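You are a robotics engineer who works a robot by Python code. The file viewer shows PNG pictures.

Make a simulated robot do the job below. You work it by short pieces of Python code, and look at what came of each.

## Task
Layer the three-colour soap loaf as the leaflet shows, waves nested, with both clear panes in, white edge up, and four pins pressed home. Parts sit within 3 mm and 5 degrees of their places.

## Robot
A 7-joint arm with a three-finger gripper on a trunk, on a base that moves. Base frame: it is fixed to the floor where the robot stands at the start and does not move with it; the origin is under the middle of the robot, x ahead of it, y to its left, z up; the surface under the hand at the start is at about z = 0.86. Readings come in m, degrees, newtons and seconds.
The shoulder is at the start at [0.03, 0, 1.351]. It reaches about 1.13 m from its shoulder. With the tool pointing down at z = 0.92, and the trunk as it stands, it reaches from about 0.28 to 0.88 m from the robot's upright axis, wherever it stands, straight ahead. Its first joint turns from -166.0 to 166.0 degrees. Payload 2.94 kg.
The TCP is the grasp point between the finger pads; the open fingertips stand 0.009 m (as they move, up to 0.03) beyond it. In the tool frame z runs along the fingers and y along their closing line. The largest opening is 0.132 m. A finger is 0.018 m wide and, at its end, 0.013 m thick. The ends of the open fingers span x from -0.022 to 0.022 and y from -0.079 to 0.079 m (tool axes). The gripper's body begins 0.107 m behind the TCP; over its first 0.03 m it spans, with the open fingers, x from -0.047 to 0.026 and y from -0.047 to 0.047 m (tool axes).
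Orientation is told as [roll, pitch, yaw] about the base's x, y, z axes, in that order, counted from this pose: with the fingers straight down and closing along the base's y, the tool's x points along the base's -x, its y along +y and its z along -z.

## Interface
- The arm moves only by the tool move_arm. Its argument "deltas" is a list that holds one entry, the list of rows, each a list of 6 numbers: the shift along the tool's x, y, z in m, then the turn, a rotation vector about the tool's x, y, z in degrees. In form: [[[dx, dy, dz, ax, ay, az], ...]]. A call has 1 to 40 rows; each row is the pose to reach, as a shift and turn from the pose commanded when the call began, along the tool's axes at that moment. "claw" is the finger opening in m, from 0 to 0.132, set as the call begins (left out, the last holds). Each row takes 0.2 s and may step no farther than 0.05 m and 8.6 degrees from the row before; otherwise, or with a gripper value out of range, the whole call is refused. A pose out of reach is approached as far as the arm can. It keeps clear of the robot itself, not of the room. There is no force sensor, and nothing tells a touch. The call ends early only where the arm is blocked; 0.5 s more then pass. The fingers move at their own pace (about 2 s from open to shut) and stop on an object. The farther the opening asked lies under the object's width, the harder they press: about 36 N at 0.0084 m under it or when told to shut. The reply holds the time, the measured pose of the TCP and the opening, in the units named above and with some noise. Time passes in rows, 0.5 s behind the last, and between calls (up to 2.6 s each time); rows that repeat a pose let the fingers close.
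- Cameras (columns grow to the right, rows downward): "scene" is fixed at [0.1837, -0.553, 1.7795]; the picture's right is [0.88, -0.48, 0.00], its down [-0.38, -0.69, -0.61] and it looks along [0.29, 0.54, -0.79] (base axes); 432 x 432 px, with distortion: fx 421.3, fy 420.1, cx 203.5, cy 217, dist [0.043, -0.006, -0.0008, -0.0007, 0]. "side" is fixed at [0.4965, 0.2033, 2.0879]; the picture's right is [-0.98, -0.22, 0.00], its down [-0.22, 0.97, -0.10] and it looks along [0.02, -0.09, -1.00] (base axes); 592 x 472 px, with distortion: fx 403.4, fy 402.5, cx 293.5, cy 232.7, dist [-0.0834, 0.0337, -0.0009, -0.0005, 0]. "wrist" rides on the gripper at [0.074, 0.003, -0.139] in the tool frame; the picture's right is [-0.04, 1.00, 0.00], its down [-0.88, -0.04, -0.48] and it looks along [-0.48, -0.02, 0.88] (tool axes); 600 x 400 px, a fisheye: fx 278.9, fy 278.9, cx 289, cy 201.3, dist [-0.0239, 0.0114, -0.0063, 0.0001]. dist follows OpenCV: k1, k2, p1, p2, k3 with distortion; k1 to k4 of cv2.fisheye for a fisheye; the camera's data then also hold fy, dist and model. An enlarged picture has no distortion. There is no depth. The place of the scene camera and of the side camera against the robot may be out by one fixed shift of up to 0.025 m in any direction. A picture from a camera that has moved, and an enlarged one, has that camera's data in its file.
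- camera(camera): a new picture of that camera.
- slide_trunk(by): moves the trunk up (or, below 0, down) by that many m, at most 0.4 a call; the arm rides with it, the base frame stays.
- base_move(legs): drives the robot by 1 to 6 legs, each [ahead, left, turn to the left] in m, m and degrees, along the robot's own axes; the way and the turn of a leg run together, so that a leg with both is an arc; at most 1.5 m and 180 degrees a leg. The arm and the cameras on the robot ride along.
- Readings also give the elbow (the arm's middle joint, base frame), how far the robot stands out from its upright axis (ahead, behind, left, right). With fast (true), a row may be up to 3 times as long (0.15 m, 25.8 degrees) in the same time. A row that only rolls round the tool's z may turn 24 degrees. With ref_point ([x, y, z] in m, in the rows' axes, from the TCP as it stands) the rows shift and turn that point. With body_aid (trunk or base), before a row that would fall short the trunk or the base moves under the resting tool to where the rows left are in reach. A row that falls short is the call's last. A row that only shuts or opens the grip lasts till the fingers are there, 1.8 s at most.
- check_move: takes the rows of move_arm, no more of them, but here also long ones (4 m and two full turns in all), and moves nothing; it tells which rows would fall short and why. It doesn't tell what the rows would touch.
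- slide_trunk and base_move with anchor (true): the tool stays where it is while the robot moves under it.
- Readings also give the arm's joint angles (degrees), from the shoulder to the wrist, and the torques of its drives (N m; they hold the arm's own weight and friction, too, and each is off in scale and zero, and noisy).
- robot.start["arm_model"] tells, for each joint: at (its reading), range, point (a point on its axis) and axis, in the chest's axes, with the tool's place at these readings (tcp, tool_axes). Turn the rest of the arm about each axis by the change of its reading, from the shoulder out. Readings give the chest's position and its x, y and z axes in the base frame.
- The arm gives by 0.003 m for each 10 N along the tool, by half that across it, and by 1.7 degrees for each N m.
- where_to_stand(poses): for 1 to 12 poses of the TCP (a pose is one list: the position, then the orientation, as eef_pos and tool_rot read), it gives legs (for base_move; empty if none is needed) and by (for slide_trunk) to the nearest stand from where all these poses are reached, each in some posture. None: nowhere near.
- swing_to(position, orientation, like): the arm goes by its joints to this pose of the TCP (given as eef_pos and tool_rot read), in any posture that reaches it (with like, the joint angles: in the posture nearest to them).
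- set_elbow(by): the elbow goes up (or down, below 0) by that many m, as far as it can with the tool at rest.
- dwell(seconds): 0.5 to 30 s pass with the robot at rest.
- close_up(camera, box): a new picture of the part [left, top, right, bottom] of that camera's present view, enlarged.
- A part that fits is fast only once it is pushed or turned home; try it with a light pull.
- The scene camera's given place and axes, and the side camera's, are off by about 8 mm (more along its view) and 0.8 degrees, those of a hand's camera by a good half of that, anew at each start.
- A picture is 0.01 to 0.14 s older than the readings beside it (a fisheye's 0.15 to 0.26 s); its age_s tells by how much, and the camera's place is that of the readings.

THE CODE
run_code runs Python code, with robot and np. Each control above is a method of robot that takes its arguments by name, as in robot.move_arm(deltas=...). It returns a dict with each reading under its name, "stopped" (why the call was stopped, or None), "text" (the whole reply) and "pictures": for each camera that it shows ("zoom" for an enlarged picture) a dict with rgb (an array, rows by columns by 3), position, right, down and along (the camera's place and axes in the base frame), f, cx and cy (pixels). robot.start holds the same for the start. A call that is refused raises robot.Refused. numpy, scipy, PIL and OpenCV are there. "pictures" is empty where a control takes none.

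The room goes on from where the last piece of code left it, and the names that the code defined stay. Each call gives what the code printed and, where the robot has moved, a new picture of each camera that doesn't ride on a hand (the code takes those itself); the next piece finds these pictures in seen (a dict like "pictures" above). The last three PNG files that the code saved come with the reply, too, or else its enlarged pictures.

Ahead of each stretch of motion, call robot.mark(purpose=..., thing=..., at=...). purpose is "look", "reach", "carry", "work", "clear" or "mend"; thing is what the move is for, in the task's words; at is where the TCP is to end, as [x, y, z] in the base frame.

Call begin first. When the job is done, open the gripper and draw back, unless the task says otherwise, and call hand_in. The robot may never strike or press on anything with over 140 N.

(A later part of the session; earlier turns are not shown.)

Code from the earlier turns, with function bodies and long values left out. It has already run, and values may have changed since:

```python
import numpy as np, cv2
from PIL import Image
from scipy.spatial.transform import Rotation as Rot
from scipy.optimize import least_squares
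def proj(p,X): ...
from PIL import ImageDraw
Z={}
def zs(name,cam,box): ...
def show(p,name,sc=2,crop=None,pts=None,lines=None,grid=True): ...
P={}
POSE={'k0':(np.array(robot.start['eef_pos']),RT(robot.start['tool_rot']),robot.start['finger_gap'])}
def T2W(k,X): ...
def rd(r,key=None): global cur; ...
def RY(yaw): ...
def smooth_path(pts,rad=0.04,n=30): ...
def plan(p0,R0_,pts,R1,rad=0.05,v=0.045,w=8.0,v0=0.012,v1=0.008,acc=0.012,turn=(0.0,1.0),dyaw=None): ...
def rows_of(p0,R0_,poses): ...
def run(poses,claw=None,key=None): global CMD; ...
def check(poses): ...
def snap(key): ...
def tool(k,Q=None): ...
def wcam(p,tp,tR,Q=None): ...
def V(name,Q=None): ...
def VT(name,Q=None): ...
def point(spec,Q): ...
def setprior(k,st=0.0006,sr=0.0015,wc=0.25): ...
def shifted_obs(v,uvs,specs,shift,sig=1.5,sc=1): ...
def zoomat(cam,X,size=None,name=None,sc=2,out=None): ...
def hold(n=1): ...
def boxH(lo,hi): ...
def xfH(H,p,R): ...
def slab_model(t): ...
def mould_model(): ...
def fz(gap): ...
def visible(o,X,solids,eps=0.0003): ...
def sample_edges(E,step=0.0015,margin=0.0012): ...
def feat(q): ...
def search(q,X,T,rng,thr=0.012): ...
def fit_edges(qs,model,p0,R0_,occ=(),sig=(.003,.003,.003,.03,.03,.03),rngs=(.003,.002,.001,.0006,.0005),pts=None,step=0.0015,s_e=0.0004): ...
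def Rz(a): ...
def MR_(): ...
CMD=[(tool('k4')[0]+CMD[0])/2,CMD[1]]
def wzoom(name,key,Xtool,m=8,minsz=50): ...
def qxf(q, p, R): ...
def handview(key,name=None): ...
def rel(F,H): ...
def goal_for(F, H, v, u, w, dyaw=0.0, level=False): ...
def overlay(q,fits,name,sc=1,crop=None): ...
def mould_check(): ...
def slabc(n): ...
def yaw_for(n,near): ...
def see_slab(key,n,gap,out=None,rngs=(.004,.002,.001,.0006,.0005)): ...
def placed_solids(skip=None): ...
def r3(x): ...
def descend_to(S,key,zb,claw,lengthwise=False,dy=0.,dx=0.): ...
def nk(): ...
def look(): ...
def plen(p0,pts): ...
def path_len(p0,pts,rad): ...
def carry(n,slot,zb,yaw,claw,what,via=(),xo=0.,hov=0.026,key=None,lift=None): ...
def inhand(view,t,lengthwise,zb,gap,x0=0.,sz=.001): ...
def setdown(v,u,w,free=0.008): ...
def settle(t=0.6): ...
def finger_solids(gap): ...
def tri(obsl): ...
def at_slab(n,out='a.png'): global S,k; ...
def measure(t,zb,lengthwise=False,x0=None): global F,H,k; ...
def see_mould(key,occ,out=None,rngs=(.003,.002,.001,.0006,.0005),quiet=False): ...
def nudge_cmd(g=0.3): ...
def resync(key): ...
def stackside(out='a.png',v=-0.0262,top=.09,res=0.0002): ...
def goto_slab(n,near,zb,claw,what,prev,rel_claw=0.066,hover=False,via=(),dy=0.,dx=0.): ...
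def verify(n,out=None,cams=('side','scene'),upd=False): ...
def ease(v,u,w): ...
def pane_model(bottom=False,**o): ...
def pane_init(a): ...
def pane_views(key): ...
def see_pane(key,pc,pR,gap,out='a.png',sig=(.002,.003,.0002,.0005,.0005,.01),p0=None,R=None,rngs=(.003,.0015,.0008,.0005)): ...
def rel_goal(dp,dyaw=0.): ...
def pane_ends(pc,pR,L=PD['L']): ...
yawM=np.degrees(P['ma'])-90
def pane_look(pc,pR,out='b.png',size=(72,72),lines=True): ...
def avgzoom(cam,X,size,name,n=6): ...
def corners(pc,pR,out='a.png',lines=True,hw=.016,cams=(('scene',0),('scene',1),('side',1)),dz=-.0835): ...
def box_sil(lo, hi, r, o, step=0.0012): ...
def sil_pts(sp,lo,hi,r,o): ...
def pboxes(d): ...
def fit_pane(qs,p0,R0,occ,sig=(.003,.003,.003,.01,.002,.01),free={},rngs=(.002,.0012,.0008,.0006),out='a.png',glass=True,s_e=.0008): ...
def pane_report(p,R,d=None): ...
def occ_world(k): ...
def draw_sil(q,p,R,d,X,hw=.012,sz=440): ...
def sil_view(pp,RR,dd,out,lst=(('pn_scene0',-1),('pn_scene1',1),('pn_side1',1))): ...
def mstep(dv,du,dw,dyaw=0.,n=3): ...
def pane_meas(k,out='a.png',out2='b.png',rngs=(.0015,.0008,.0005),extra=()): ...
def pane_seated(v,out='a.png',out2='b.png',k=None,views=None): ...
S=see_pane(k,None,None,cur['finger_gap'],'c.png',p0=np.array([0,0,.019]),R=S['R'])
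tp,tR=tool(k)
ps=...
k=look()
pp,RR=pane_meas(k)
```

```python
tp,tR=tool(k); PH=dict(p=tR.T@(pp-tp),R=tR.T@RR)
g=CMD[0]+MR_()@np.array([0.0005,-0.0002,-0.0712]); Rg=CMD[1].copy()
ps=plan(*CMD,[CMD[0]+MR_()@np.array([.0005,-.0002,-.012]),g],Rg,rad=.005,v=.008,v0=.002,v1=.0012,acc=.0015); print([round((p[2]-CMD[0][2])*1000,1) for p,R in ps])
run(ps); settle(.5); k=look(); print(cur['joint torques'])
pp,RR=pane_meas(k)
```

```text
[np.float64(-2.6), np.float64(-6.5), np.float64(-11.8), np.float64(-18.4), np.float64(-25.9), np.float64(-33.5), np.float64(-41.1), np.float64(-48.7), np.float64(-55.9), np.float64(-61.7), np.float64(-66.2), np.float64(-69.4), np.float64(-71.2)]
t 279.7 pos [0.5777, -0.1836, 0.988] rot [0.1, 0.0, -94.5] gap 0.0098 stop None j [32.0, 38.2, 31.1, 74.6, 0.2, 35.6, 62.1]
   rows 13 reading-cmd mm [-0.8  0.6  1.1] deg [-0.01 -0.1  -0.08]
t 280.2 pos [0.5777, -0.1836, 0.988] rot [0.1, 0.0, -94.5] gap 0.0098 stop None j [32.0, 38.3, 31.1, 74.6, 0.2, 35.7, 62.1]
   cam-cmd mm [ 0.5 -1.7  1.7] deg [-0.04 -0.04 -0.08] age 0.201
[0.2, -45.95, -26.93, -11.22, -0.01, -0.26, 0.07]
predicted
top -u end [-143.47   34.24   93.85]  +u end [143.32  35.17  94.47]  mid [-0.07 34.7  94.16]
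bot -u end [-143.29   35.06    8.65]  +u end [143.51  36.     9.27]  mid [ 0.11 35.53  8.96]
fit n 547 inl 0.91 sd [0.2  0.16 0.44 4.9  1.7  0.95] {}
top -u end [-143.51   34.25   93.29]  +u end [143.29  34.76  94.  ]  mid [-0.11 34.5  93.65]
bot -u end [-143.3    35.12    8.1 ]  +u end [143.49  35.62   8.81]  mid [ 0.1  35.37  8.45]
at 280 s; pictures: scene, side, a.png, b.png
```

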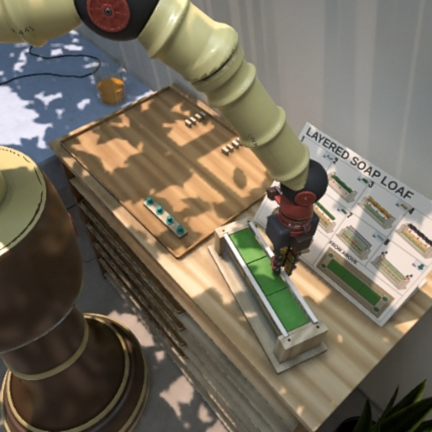

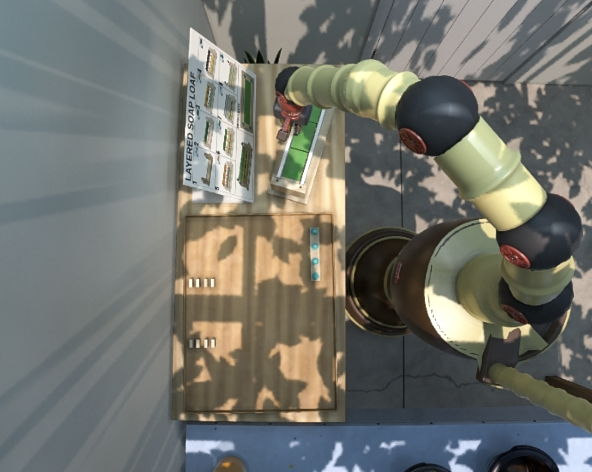

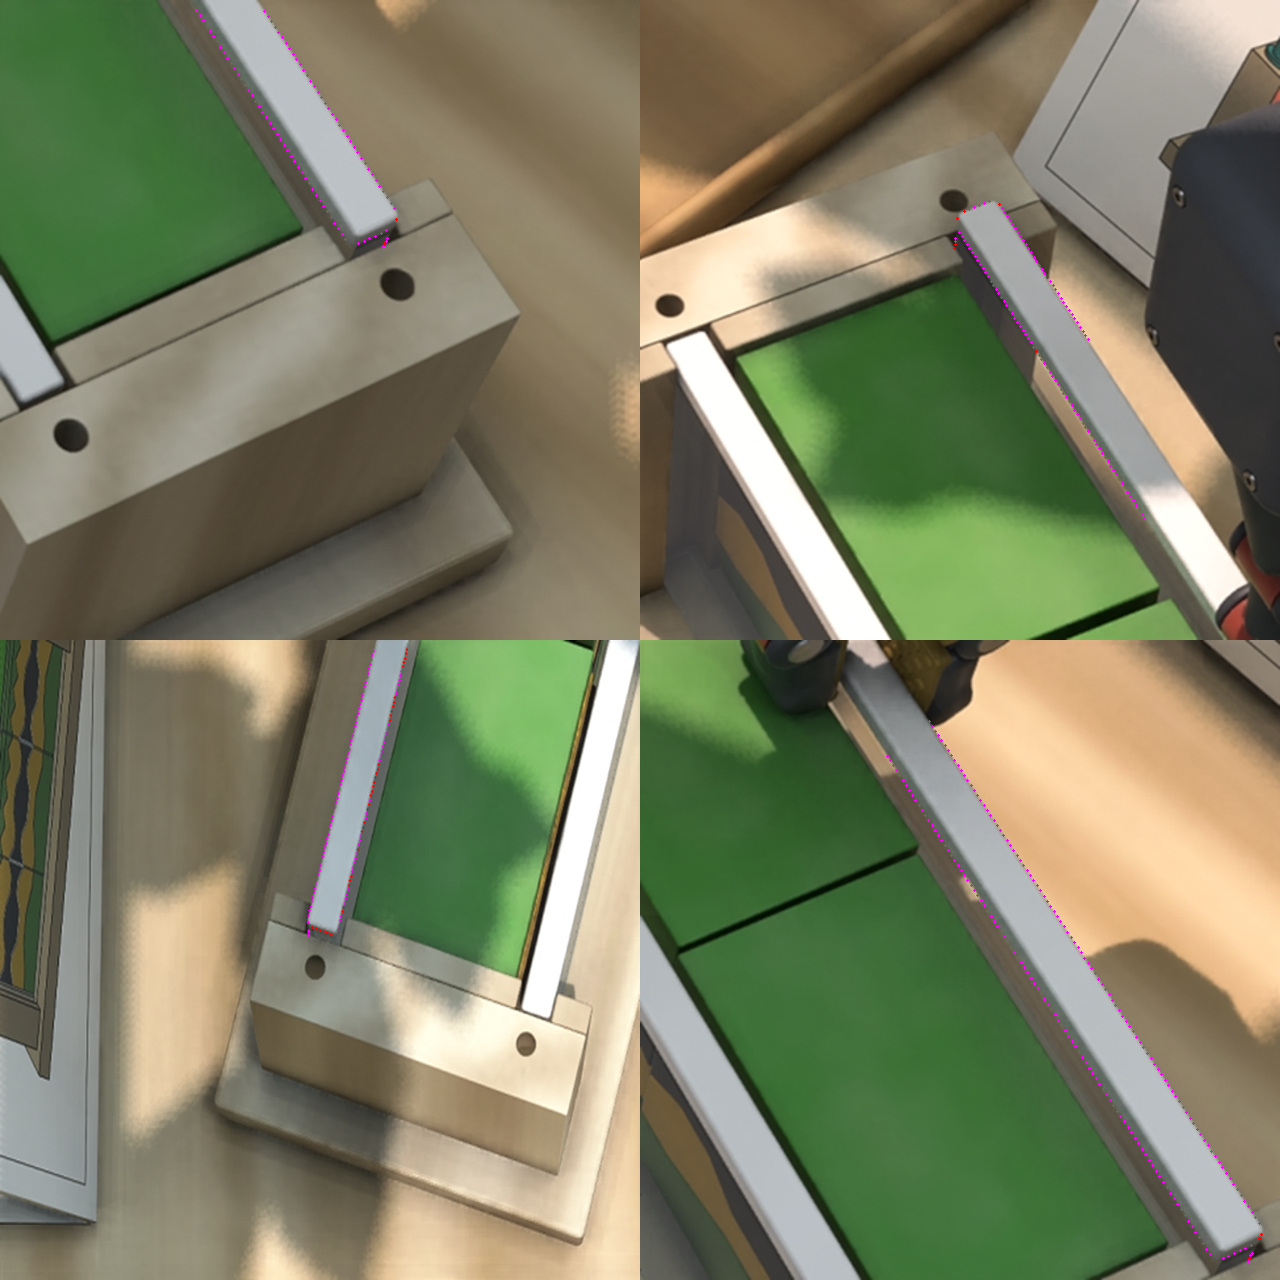

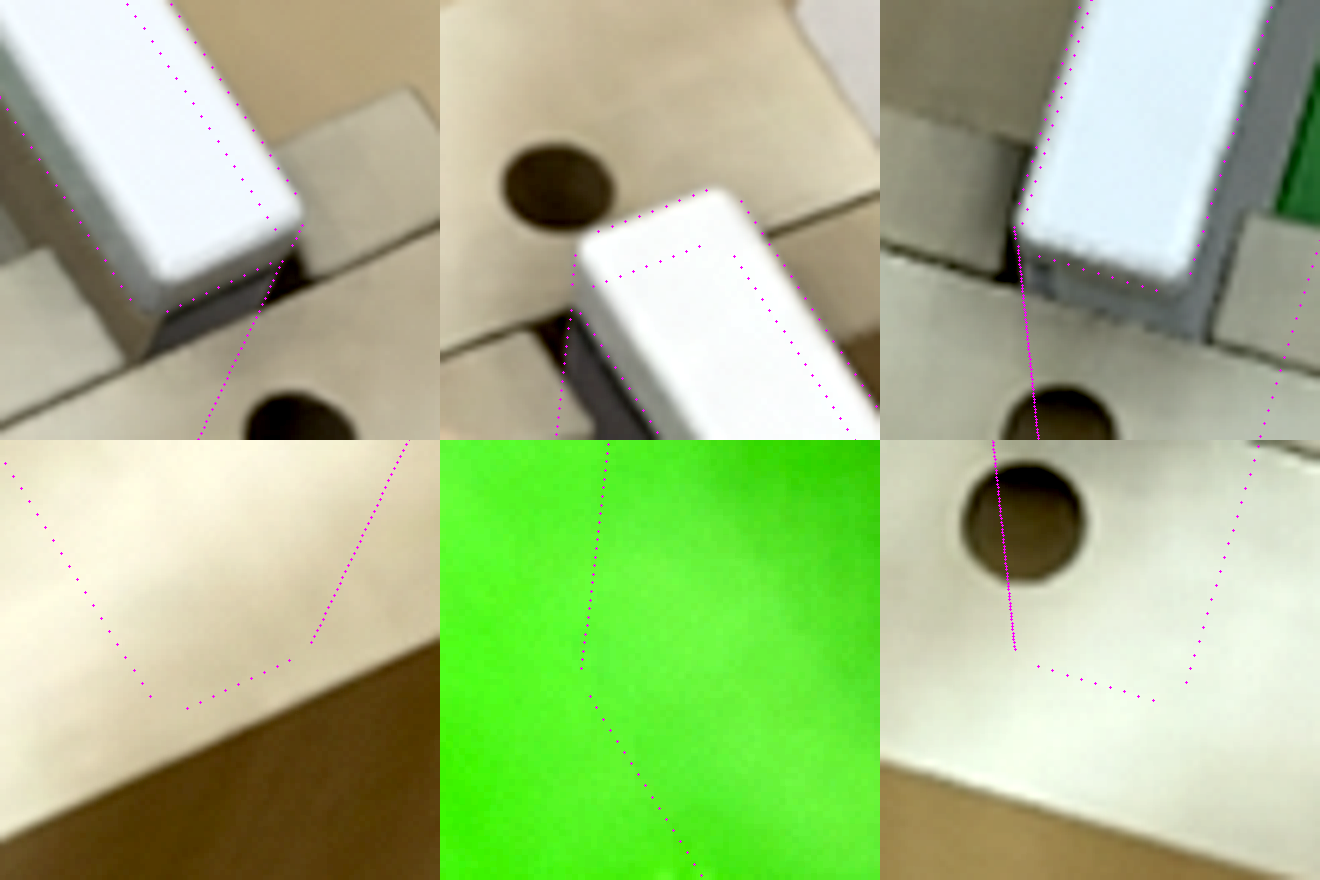

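```python
robot.mark(purpose='clear',thing='clear pane',at=[float(x) for x in CMD[0]+[0,0,.05]])
run([(CMD[0]-[0,0,.001],CMD[1].copy())]*2,claw=0.0145); settle(.5); k=look()
pFs,RFs=pane_seated(.0346,k=k); mould_check()
```

```text
t 281.0 pos [0.5784, -0.1851, 0.9894] rot [0.0, 0.1, -94.5] gap 0.0144 stop None j [32.0, 38.6, 30.9, 74.2, 0.3, 36.1, 62.0]
   rows 2 reading-cmd mm [-0.1 -0.9  3.5] deg [ 0.1  -0.01 -0.08]
t 281.5 pos [0.5783, -0.1851, 0.9894] rot [0.0, 0.1, -94.6] gap 0.0144 stop None j [32.0, 38.6, 30.9, 74.2, 0.4, 36.1, 62.0]
   cam-cmd mm [ 0.9 -1.6  2.4] deg [ 0.24  0.09 -0.09] age 0.206
fit n 570 inl 0.87 sd [0.12 0.12 0.29 4.99 1.55 0.82] {}
top -u end [-143.09   34.67   85.11]  +u end [143.71  34.45  85.21]  mid [ 0.31 34.56 85.16]
bot -u end [-143.06   34.69   -0.09]  +u end [143.74  34.47   0.01]  mid [ 0.34 34.58 -0.04]
mould check [('-Lh,Wh,H', [0.03, -0.0], 1.17), ('-Lh,-Wh,H', [0.05, -0.01], 1.3), ('Lh,Wh,H', [-0.02, 0.02], 1.01), ('Lh,-Wh,H', [-0.07, 0.1], 1.28)]
at 282 s; pictures: scene, side, a.png, b.png
```

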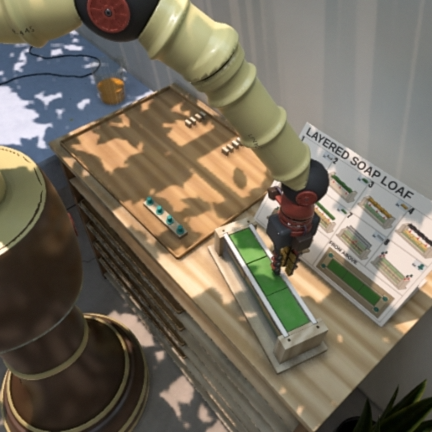

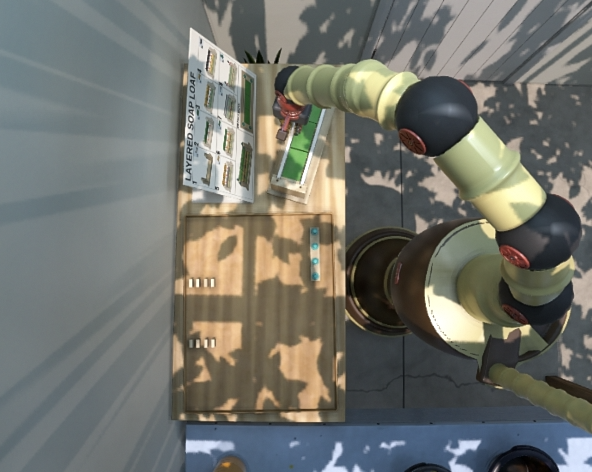

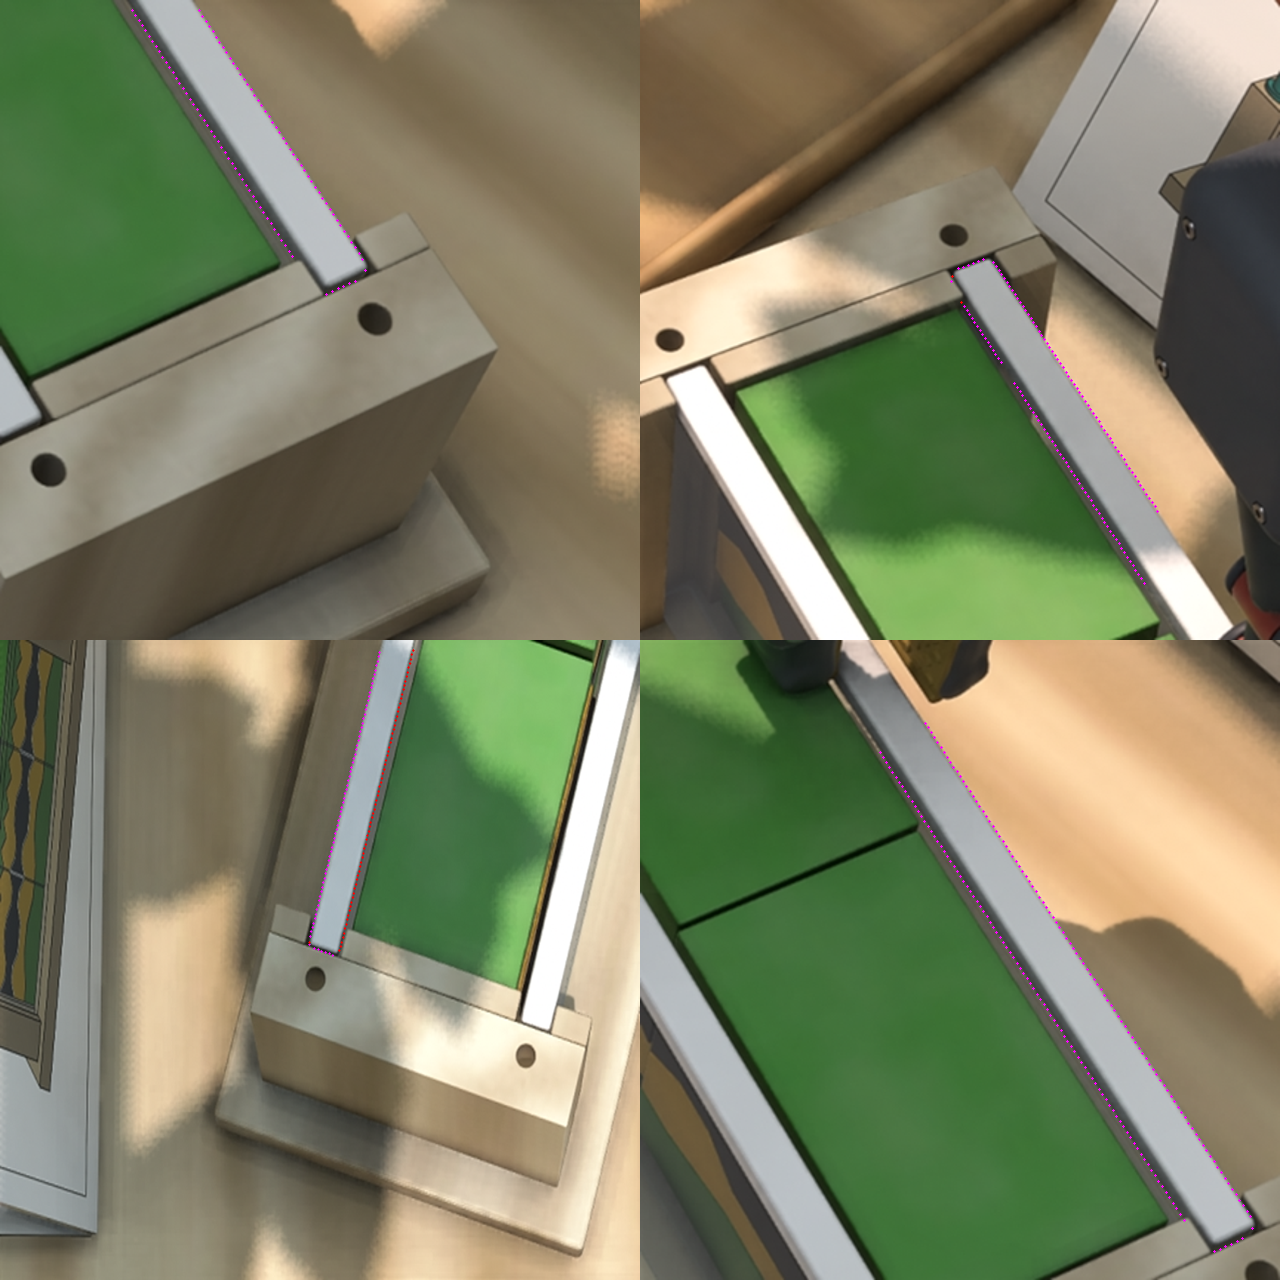

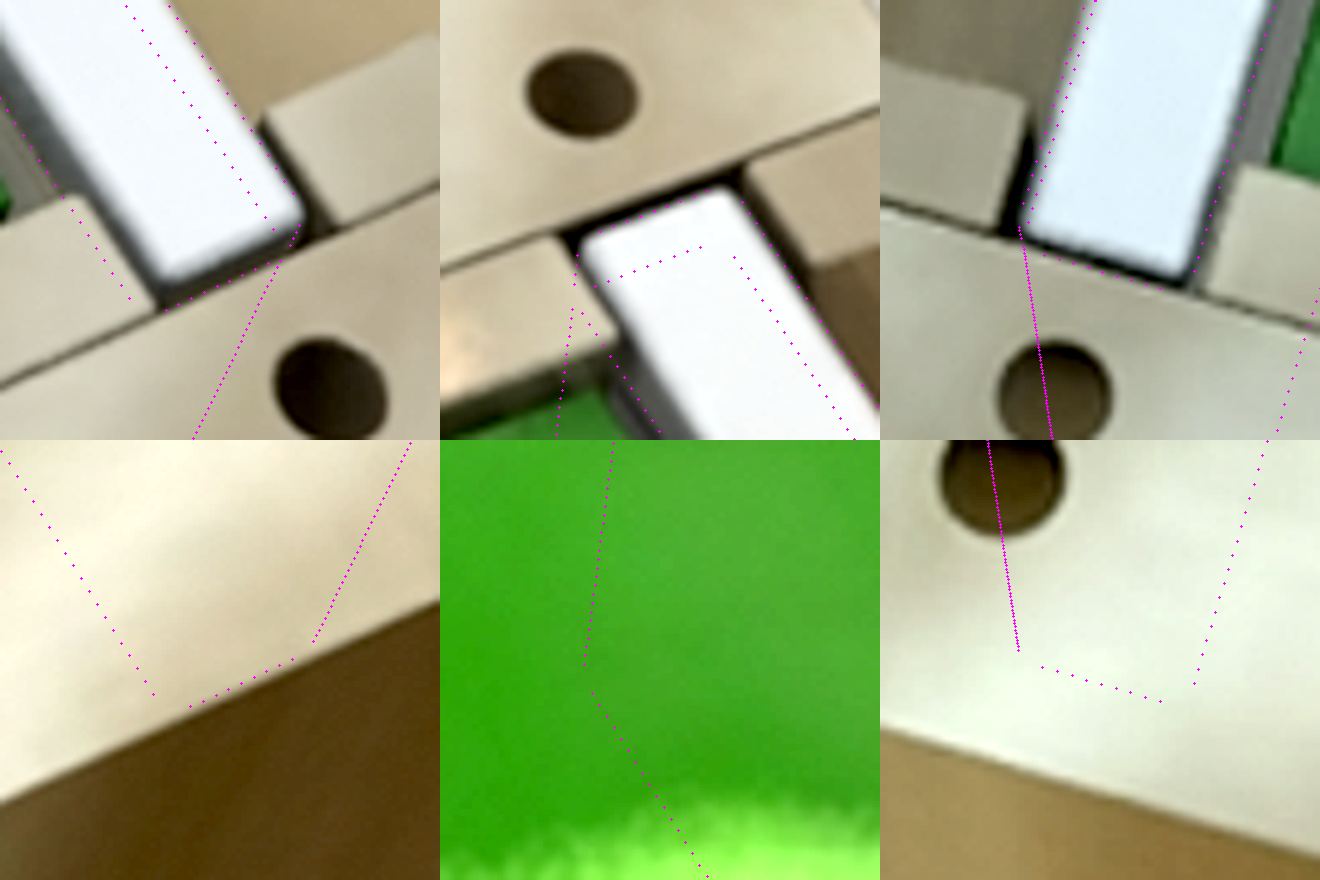

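```python
KP=[np.array([P[f'K{i}_x'],P[f'K{i}_y'],P['kz']]) for i in(1,2,3,4)]; print(KP)
c=np.mean(KP,0)-[0,0,.01]
q1=avgzoom('scene',c,(60,60),'pins_scene',6); q2=avgzoom('side',c,(76,60),'pins_side',6)
a=np.array(show(q1,None,800/q1['rgb'].shape[0])); b=np.array(show(q2,None,800/q2['rgb'].shape[0]))
Image.fromarray(np.hstack([a,b[:,250:750]])).save('a.png')
zs('lf8','scene',[362,236,432,306]); show('lf8','b.png',2.2)
zs('lf8s','side',[205,40,265,100]); show('lf8s','c.png',2)
```

```text
[array([0.452 , 0.0818, 0.8956]), array([0.4416, 0.1251, 0.8956]), array([0.4313, 0.1686, 0.8956]), array([0.4212, 0.2124, 0.8956])]
at 282 s; pictures: a.png, b.png, c.png
```

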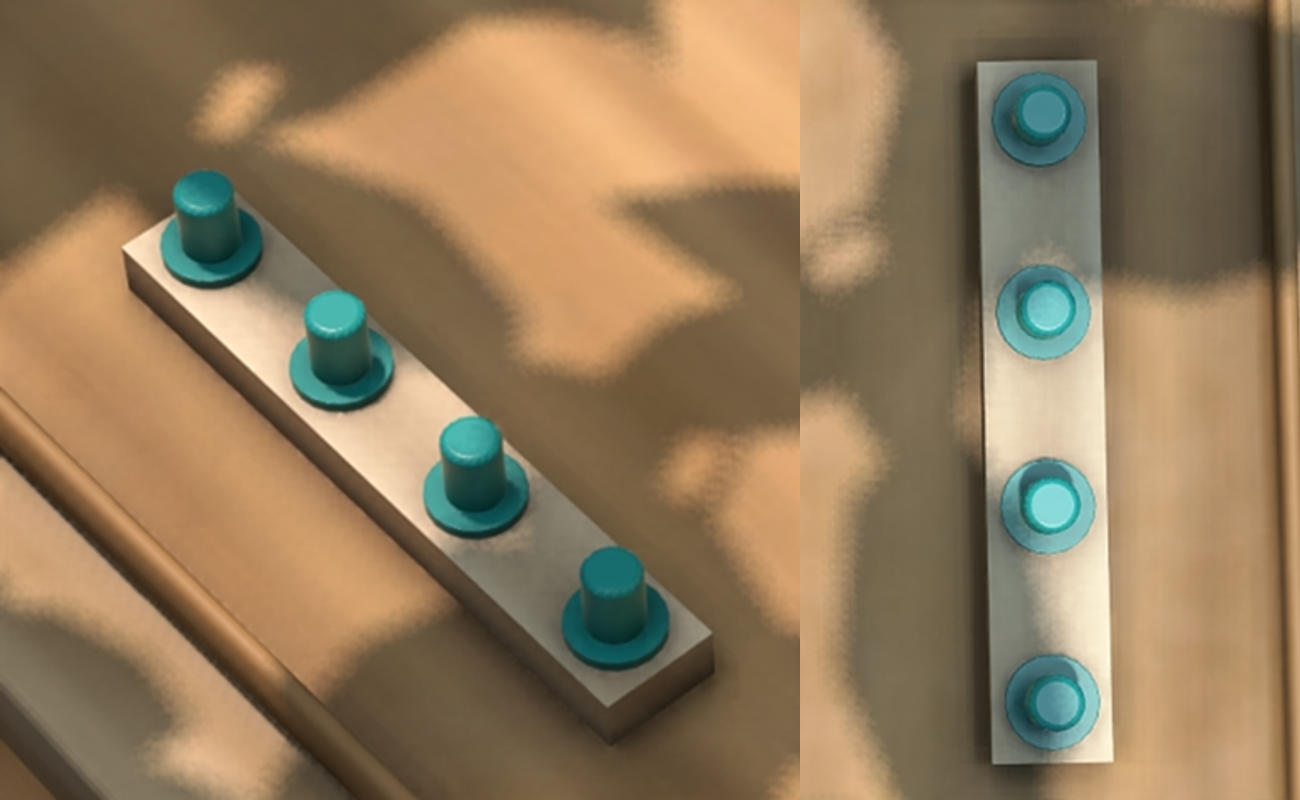

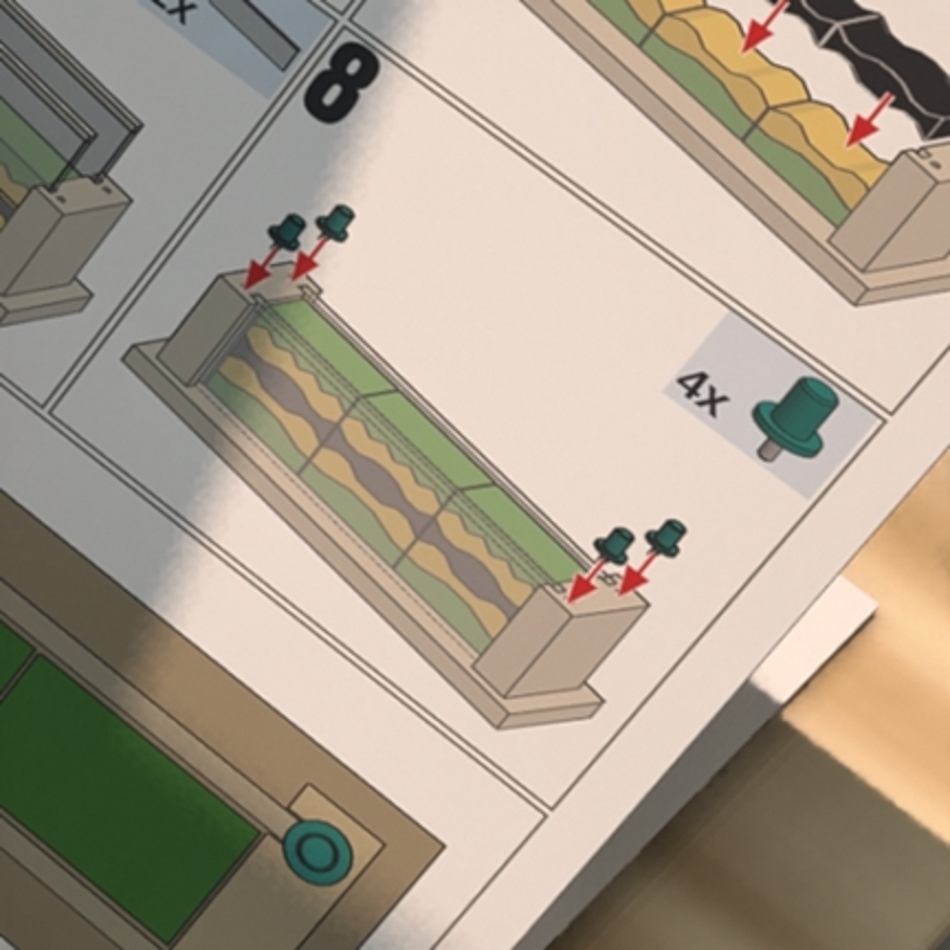

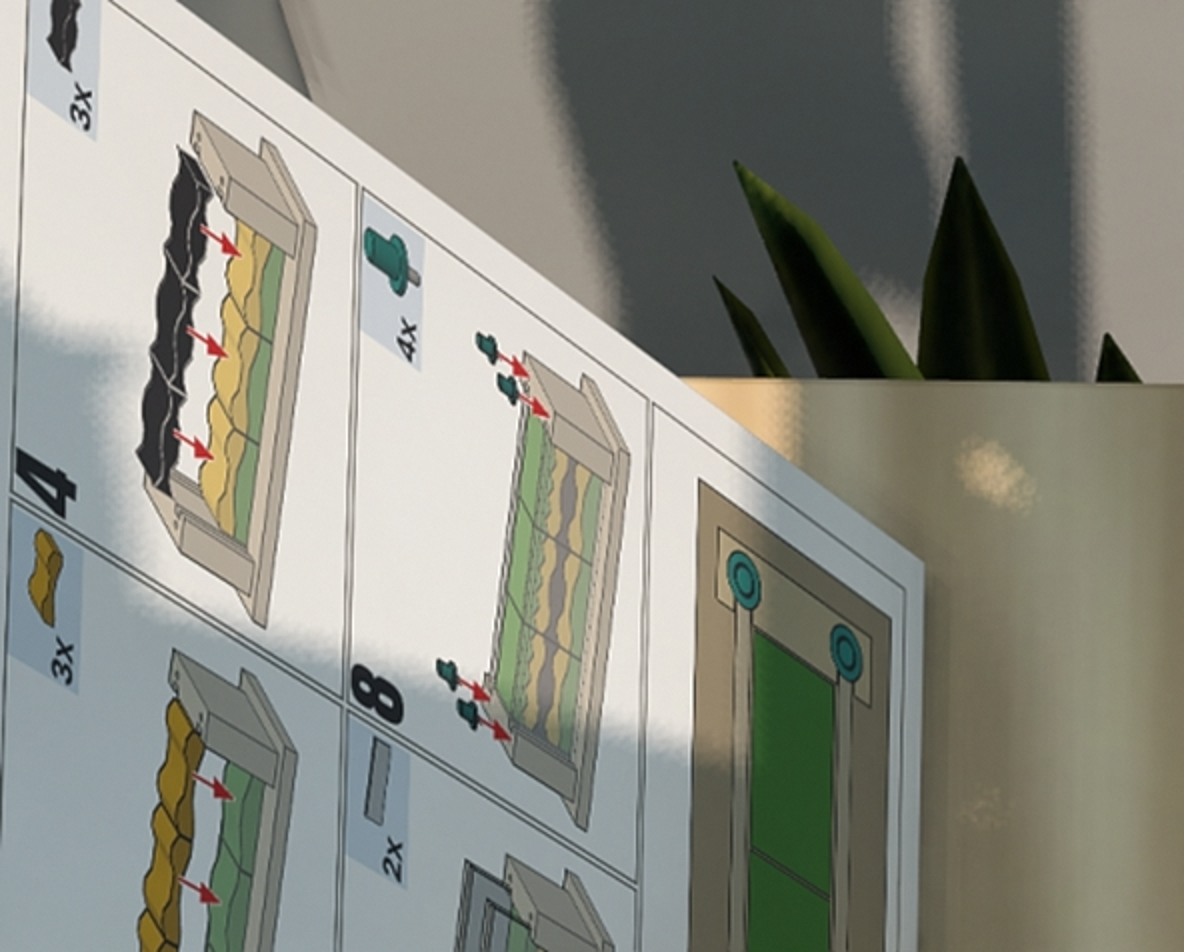

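```python
KD=dict(Rk=.00675,hk=.019,Rf=.011,tf=.003,rk=.001,rf=.0004,Rs=.0026,ls=.012)
def cyl_solid(R,z0,z1,n=24):
    a=np.arange(n)*2*np.pi/n; A=np.r_[np.c_[np.cos(a),np.sin(a),0*a],[[0,0,1],[0,0,-1]]]; return (A,np.r_[np.full(n,R),z1,-z0])
def pin_solids(d=None):
    d=d or KD; return [cyl_solid(d['Rk'],d['tf'],d['hk']),cyl_solid(d['Rf'],0,d['tf']),cyl_solid(d['Rs'],-d['ls'],0)]
def pin_sil(d,o,shank=False,crease=True):
    # silhouette points, tangents and kind; a fixed number of points, so that they move smoothly with the parameters
    a0=np.arctan2(o[1],o[0]); X=[];T=[];K=[]
    def ring(R,z,r,angs,up,kind):
        e=np.c_[np.cos(angs),np.sin(angs),0*angs]; t=np.c_[-np.sin(angs),np.cos(angs),0*angs]; C=e*(R-r)+[0,0,z-up*r]
        m=np.cross(t,C-o); m/=np.linalg.norm(m,axis=1)[:,None]; m*=np.sign((m*(e+[0,0,up])).sum(1))[:,None]
        X.append(C+m*r); T.append(t); K.extend([kind]*len(angs))
    def sides(R,z0,z1,n,kind):
        da=np.arccos(np.clip(R/np.hypot(*o[:2]),-1,1))
        for s in(-1,1):
            z=np.linspace(z0,z1,n); X.append(np.c_[np.full(n,R*np.cos(a0+s*da)),np.full(n,R*np.sin(a0+s*da)),z]); T.append(np.tile([0,0,1.],(n,1))); K.extend([kind]*n)
    far=lambda n:a0+np.pi+np.linspace(-1.45,1.45,n); near=lambda n:a0+np.linspace(-1.45,1.45,n)
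    ring(d['Rk'],d['hk'],d['rk'],far(30),1,0); sides(d['Rk'],d['tf']+.001,d['hk']-.0015,10,1)
    if crease: ring(d['Rk'],d['tf'],0,near(20),-1,2)
    ring(d['Rf'],d['tf'],d['rf'],far(45),1,3); ring(d['Rf'],0,d['rf'],near(45),-1,4)
    if shank: ring(d['Rs'],-d['ls'],.0003,near(14),-1,5); sides(d['Rs'],-d['ls']+.0005,-.001,12,6)
    return np.vstack(X),np.vstack(T),np.array(K)
def teal(q):
    a=q['rgb'].astype(np.float32); return a
def fit_pin(qs,p0,R0,occ,sig=(.003,.003,.003,.002,.002),free={},rngs=(.002,.001,.0006),out='a.png',shank=False,crease=False,s_e=.0004,hw=.02,quiet=False,raw=False):
    keys=list(free); sg=np.r_[sig,[free[a] for a in keys]]; x=np.zeros(len(sg))
    def st(x): return p0+R0@x[:3],R0@Rot.from_rotvec([x[3],x[4],0]).as_matrix(),{**KD,**{a:KD[a]+x[5+i] for i,a in enumerate(keys)}}
    for rng in rngs:
        p,R,d=st(x); D=[]; sol=[xfH(h,p,R) for h in pin_solids(d)]
        for q in qs:
            X,T,K=pin_sil(d,R.T@(q['position']-p),shank,crease); Xw=p+X@R.T; v=visible(q['position'],Xw,list(occ)+sol)
            v=np.where(v)[0]
            if not len(v): continue
            u,n,m,ok,b=search(q,Xw[v],T[v]@R.T,rng); D.append((q,v[ok],u[ok],n[ok],m[ok]))
        def er(x):
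            p,R,d=st(x); return np.concatenate([((proj(q,p+pin_sil(d,R.T@(q['position']-p),shank,crease)[0][v]@R.T)-u)*n).sum(1)*m for q,v,u,n,m in D if len(v)])
        def res(x):
            e=er(x); sc=rng/4; return np.r_[np.sign(e)*sc*np.sqrt(np.log1p((e/sc)**2))/s_e,x/sg]
        s=least_squares(res,x,x_scale=sg); x=s.x
    p,R,d=st(x); e=er(x); sd=np.sqrt(np.diag(np.linalg.inv(s.jac.T@s.jac)))
    if not quiet: print('pin fit n',len(e),'inl %.2f'%(np.abs(e)<.0002).mean(),'sd',np.round(sd*1000,2),{a:float(round(d[a]*1000,2)) for a in keys})
    ims=[]
    for q,v,u,n,m in D:
        c=p+R@[0,0,.004]; uc=proj(q,c)[0]; h=int(hw*q['f']/((c-q['position'])@q['along'])); crop=[int(uc[0]-h),int(uc[1]-h),int(uc[0]+h),int(uc[1]+h)]; sc=600/(crop[2]-crop[0])
        im=show(q,None,sc,crop).resize((600,600)); r0=np.array(im); dr=ImageDraw.Draw(im); uu=proj(q,p+pin_sil(d,R.T@(q['position']-p),shank,crease)[0][v]@R.T); ee=np.abs(((uu-u)*n).sum(1)*m)
        for a,e_ in zip(uu,ee): a=(a-crop[:2]+.5)*sc-.5; dr.ellipse([a[0]-1.2,a[1]-1.2,a[0]+1.2,a[1]+1.2],fill=(255,0,255) if e_<.0002 else (255,0,0))
        ims.append(np.vstack([np.array(im),r0]) if raw else np.array(im))
    if out: Image.fromarray(np.hstack(ims)).save(out)
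    return p,R,d
fr=dict(Rk=.001,hk=.003,Rf=.001,tf=.001,rk=.0005)
PINS=[]
for i,Kp in enumerate(KP):
    qa=avgzoom('scene',Kp-[0,0,.008],(30,30),f'ka{i}',4); qb=avgzoom('side',Kp-[0,0,.008],(30,24),f'kb{i}',4)
    p,R,d=fit_pin([qa,qb],Kp-[0,0,.018],np.eye(3),[],free=fr,out='a.png' if i==0 else 'b.png',crease=True); print(np.round(p*1000,2)); PINS.append(p)
```

```text
pin fit n 298 inl 0.83 sd [0.05 0.05 0.18 1.94 1.9  0.06 0.45 0.05 0.29 0.49] {'Rk': 6.16, 'hk': 19.47, 'Rf': 10.93, 'tf': 2.76, 'rk': 1.01}
[452.05  81.12 876.52]
pin fit n 293 inl 0.87 sd [0.05 0.05 0.18 1.93 1.91 0.05 0.44 0.05 0.28 0.49] {'Rk': 6.27, 'hk': 19.55, 'Rf': 10.94, 'tf': 2.96, 'rk': 0.99}
[441.87 125.01 876.49]
pin fit n 291 inl 0.79 sd [0.05 0.05 0.17 1.92 1.92 0.05 0.45 0.05 0.28 0.49] {'Rk': 6.28, 'hk': 19.86, 'Rf': 10.96, 'tf': 3.03, 'rk': 1.01}
[431.72 168.81 876.41]
pin fit n 284 inl 0.78 sd [0.05 0.05 0.18 1.92 1.94 0.05 0.68 0.05 0.27 0.5 ] {'Rk': 6.3, 'hk': 18.52, 'Rf': 10.98, 'tf': 2.96, 'rk': 1.03}
[421.54 212.64 876.55]
at 282 s; pictures: a.png, b.png
```

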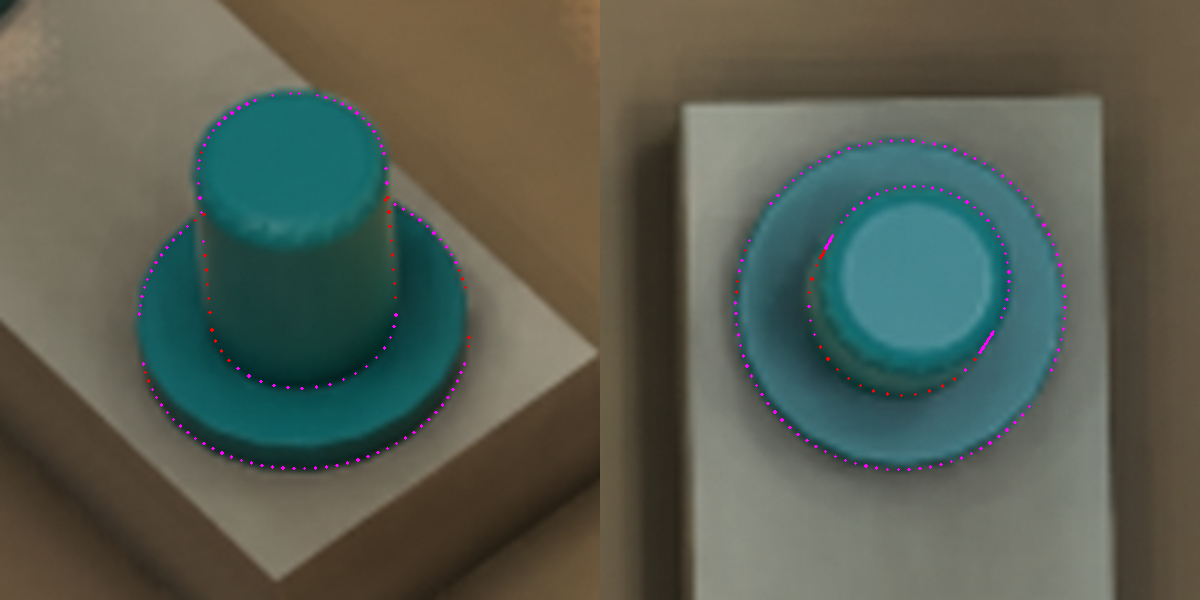

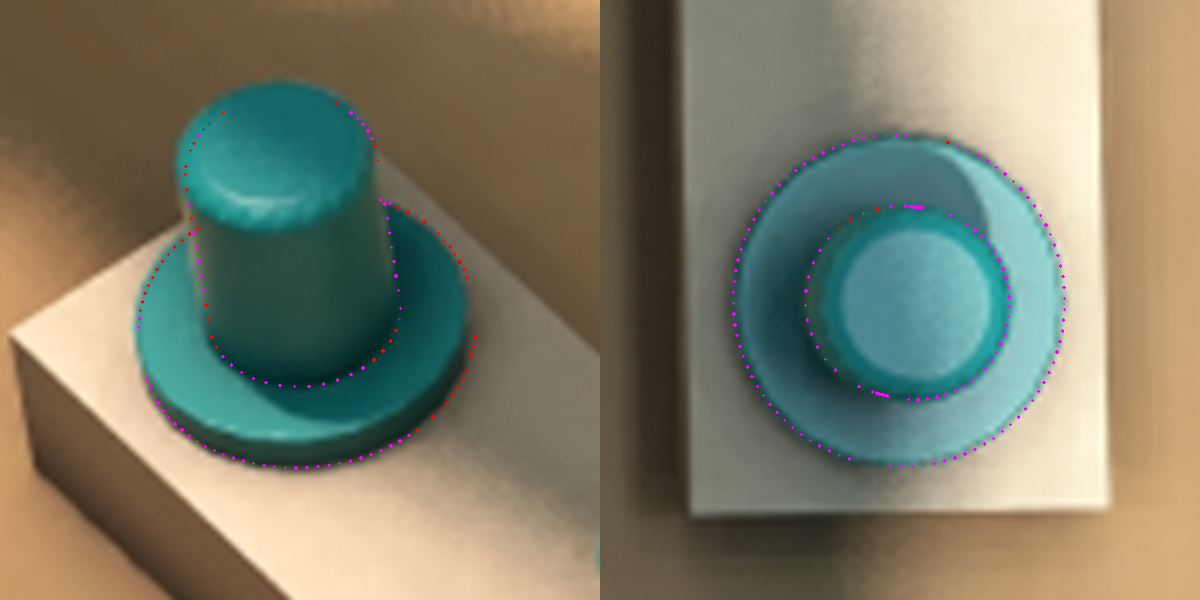

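```python
KD.update(Rk=.0065,hk=.020,rk=.0014)
for i in range(4):
    p,R,d=fit_pin([V(f'ka{i}')],PINS[i],np.eye(3),[],sig=(.003,.003,.00005,.0005,.0005),free=fr,out=None,rngs=(.001,.0006))
RM=RY(yawM)
def go_pin(i,start_up=1.035,via=()):
    g=PINS[i]+[0,0,.020+.005+.030]-RM@np.array([0,.00055,0]); p0=CMD[0].copy()
    pts=[np.array([p0[0],p0[1],start_up])]+list(via)+[np.array([g[0],g[1],start_up-.005]),g]
    ps=plan(*CMD,pts,RM,rad=.05,v=.042,v0=.005,v1=.003,acc=.008,turn=(.15,.8)); return ps,g
ps,g=go_pin(0)
for p,R in ps: print(np.round(p,3), end=' ')
check(ps)
```

```text
pin fit n 99 inl 0.86 sd [0.1  0.18 0.05 0.5  0.5  0.11 0.97 0.14 0.59 0.5 ] {'Rk': 6.63, 'hk': 18.34, 'Rf': 10.8, 'tf': 3.3, 'rk': 1.44}
pin fit n 99 inl 0.93 sd [0.09 0.18 0.05 0.5  0.5  0.11 0.91 0.13 0.54 0.5 ] {'Rk': 6.31, 'hk': 19.55, 'Rf': 10.83, 'tf': 3.36, 'rk': 1.41}
pin fit n 97 inl 0.84 sd [0.1  0.19 0.05 0.5  0.5  0.12 0.95 0.15 0.55 0.5 ] {'Rk': 6.46, 'hk': 19.53, 'Rf': 10.89, 'tf': 3.25, 'rk': 1.41}
pin fit n 94 inl 0.93 sd [0.09 0.19 0.05 0.5  0.5  0.12 1.19 0.13 0.51 0.5 ] {'Rk': 6.57, 'hk': 18.9, 'Rf': 10.77, 'tf': 3.45, 'rk': 1.43}
[ 0.578 -0.184  0.995] [ 0.577 -0.181  1.011] [ 0.569 -0.165  1.029] [ 0.556 -0.137  1.034] [ 0.538 -0.1    1.033] [ 0.52  -0.063  1.033] [ 0.502 -0.025  1.032] [0.484 0.013 1.031] [0.466 0.05  1.029] [0.454 0.077 1.006] [0.451 0.081 0.976] [0.451 0.081 0.953] [0.451 0.081 0.938] [0.451 0.081 0.932] every row is in reach
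at 282 s; pictures: scene, side
```

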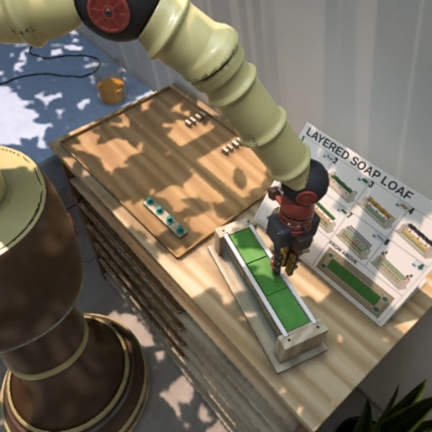

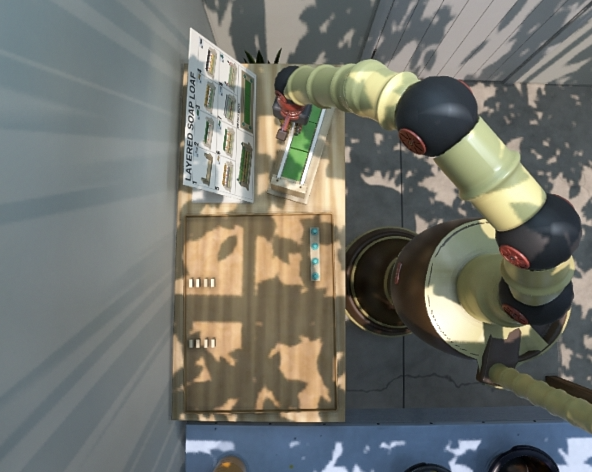

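```python
robot.mark(purpose='reach',thing='pin',at=[float(x) for x in PINS[0]+[0,0,.0345]])
run(ps,claw=0.026); settle(.5); k=look(); print(cur['joint torques'])
FLIP=np.diag([1.,-1,-1])
def wavg(name,key,X,m=8,n=3):
    acc=None
    for i in range(n):
        q=wzoom(name,key,X,m); a=q['rgb'].astype(np.float32); acc=a if acc is None else acc+a
    Z[name]['rgb']=np.clip(acc/n+.5,0,255).astype(np.uint8); return VT(name)
def see_pin(k,p0,R0=None,sig=(.003,.003,.001,.002,.002),out='a.png',rngs=(.003,.0015,.0008,.0005),**kw):
    R0=FLIP if R0 is None else R0
    X=p0+np.array([[a,b,c] for a in(-.013,.013) for b in(-.013,.013) for c in(0,-.02)]); q=wavg(k+'_pin',k,X,6)
    p,R,d=fit_pin([q],p0,R0,finger_solids(POSE[k][2]),sig=sig,rngs=rngs,out=out,raw=True,**kw)
    print('pin in tool',np.round(p*1000,2),'tilt',np.round(np.degrees(-R[:2,2]),2)); return p,R
tp,tR=tool(k); print(np.round(tR.T@(PINS[0]-tp)*1000,2))
kp,kR=see_pin(k,tR.T@(PINS[0]-tp),free=dict(Rk=.0003,hk=.001,tf=.0005,rk=.0005),crease=True)
```

```text
t 285.5 pos [0.4521, 0.082, 0.9321] rot [0.0, 0.1, -94.6] gap 0.0261 stop None j [10.4, 21.9, 47.7, 99.8, 0.9, 10.3, 83.0]
   rows 14 reading-cmd mm [0.6 0.8 0.6] deg [ 0.1  -0.01 -0.23]
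t 286.0 pos [0.452, 0.082, 0.9321] rot [0.0, 0.1, -94.6] gap 0.0261 stop None j [10.4, 21.9, 47.7, 99.8, 0.9, 10.3, 83.0]
   cam-cmd mm [0.4 0.4 0.7] deg [ 0.11  0.13 -0.16] age 0.198
[-0.24, -32.67, -20.01, -5.42, -0.08, -0.2, 0.05]
[-0.78  0.22 55.61]
pin fit n 118 inl 0.87 sd [0.32 0.06 0.84 1.97 2.   0.09 0.91 0.37 0.49] {'Rk': 6.59, 'hk': 19.59, 'tf': 2.23, 'rk': 1.49}
pin in tool [-1.66 -0.09 56.3 ] tilt [ 0. -0.]
at 286 s; pictures: scene, side, a.png
```

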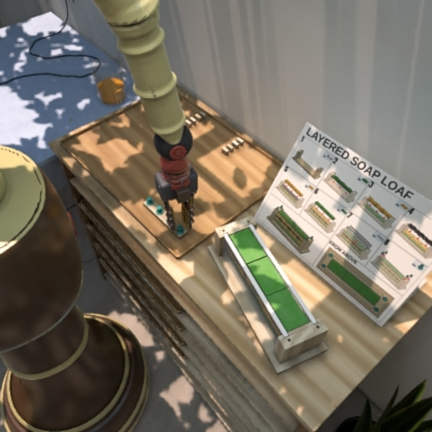

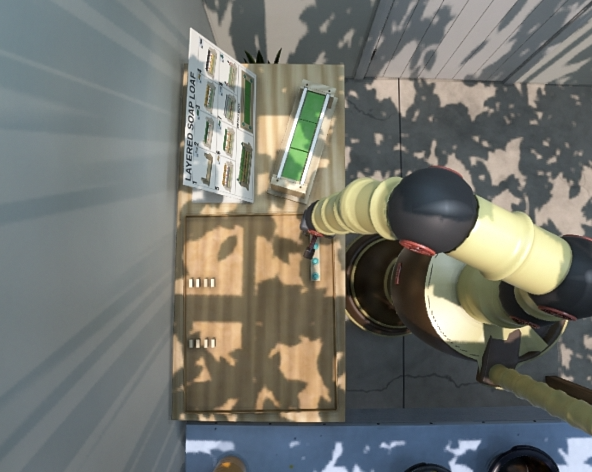

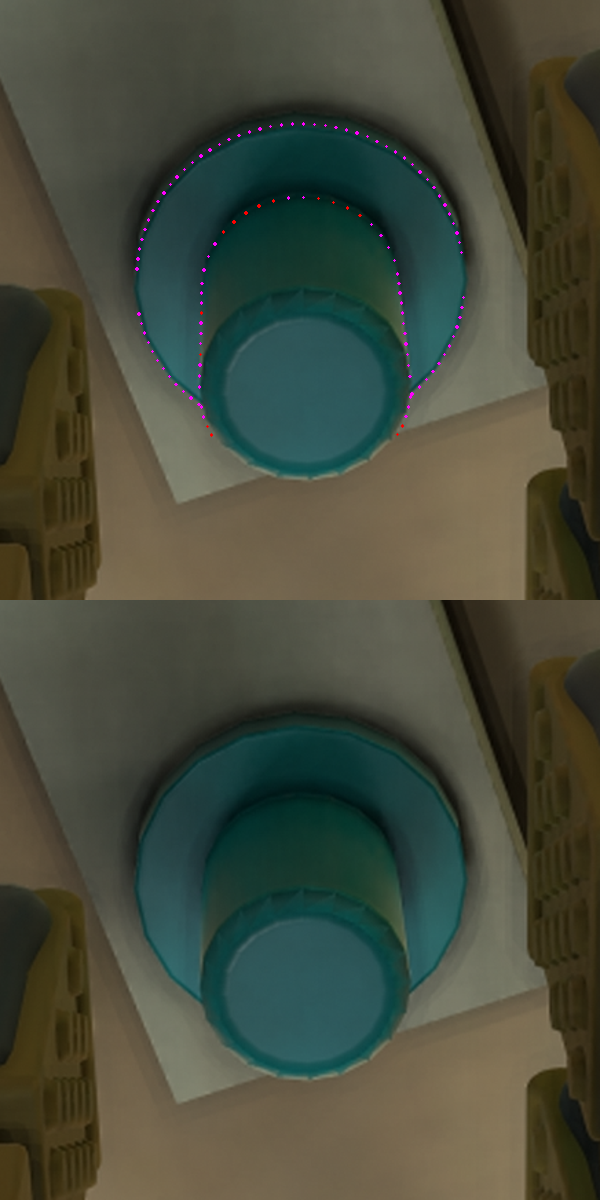

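```python
KD.update(Rt=.0051,tf=.003,hk=.020,Rk=.0065,rk=.0014)
def pin_solids(d=None):
    d=d or KD; return [cyl_solid(d['Rk'],d['tf'],d['hk']-d['rk']),cyl_solid(d['Rk']-d['rk'],d['tf'],d['hk']),cyl_solid(d['Rf'],0,d['tf']),cyl_solid(d['Rs'],-d['ls'],0)]
KINDS={'wrist':(0,1,3,8,9),'fixed':(0,1,3,4)}
def pin_sil(d,o,shank=False,crease=True):
    a0=np.arctan2(o[1],o[0]); X=[];T=[];K=[]; mode='wrist' if np.linalg.norm(o)<.4 else 'fixed'; kinds=set(KINDS[mode])|({5,6} if shank and mode=='fixed' else set())|({2} if crease else set())
    def ring(R,z,r,angs,up,kind):
        if kind not in kinds: return
        e=np.c_[np.cos(angs),np.sin(angs),0*angs]; t=np.c_[-np.sin(angs),np.cos(angs),0*angs]; C=e*(R-r)+[0,0,z-up*r]
        m=np.cross(t,C-o); m/=np.linalg.norm(m,axis=1)[:,None]; m*=np.sign((m*(e+[0,0,up])).sum(1))[:,None]
        X.append(C+m*r); T.append(t); K.extend([kind]*len(angs))
    def sides(R,z0,z1,n,kind):
        if kind not in kinds: return
        da=np.arccos(np.clip(R/np.hypot(*o[:2]),-1,1))
        for s in(-1,1):
            z=np.linspace(z0,z1,n); X.append(np.c_[np.full(n,R*np.cos(a0+s*da)),np.full(n,R*np.sin(a0+s*da)),z]); T.append(np.tile([0,0,1.],(n,1))); K.extend([kind]*n)
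    far=lambda n:a0+np.pi+np.linspace(-1.45,1.45,n); near=lambda n:a0+np.linspace(-1.45,1.45,n)
    ring(d['Rk'],d['hk'],d['rk'],far(30),1,0); sides(d['Rk'],d['tf']+.001,d['hk']-.0015,10,1)
    ring(d['Rk'],d['tf'],0,near(20),-1,2)
    ring(d['Rf'],d['tf'],0,far(45),1,3); ring(d['Rf'],0,d['rf'],near(45),-1,4); ring(d['Rf'],d['tf'],0,near(45),1,8)
    ring(d['Rt'],d['hk'],0,np.arange(40)*2*np.pi/40,1,9)
    ring(d['Rs'],-d['ls'],.0003,near(14),-1,5); sides(d['Rs'],-d['ls']+.0005,-.001,12,6)
    return np.vstack(X),np.vstack(T),np.array(K)
kp,kR=see_pin(k,np.array([-.0015,0,.056]),free=dict(Rk=.0003,hk=.001,rk=.0005,Rt=.0005,Rf=.0003),crease=True,sig=(.003,.003,.0005,.001,.001),rngs=(.001,.0006,.0004))
```

```text
pin fit n 181 inl 0.97 sd [0.22 0.05 0.5  0.99 1.   0.08 0.27 0.36 0.08 0.06] {'Rk': 6.45, 'hk': 19.88, 'rk': 1.6, 'Rt': 5.0, 'Rf': 10.99}
pin in tool [-0.74 -0.12 56.02] tilt [0. 0.]
at 286 s; pictures: a.png
```

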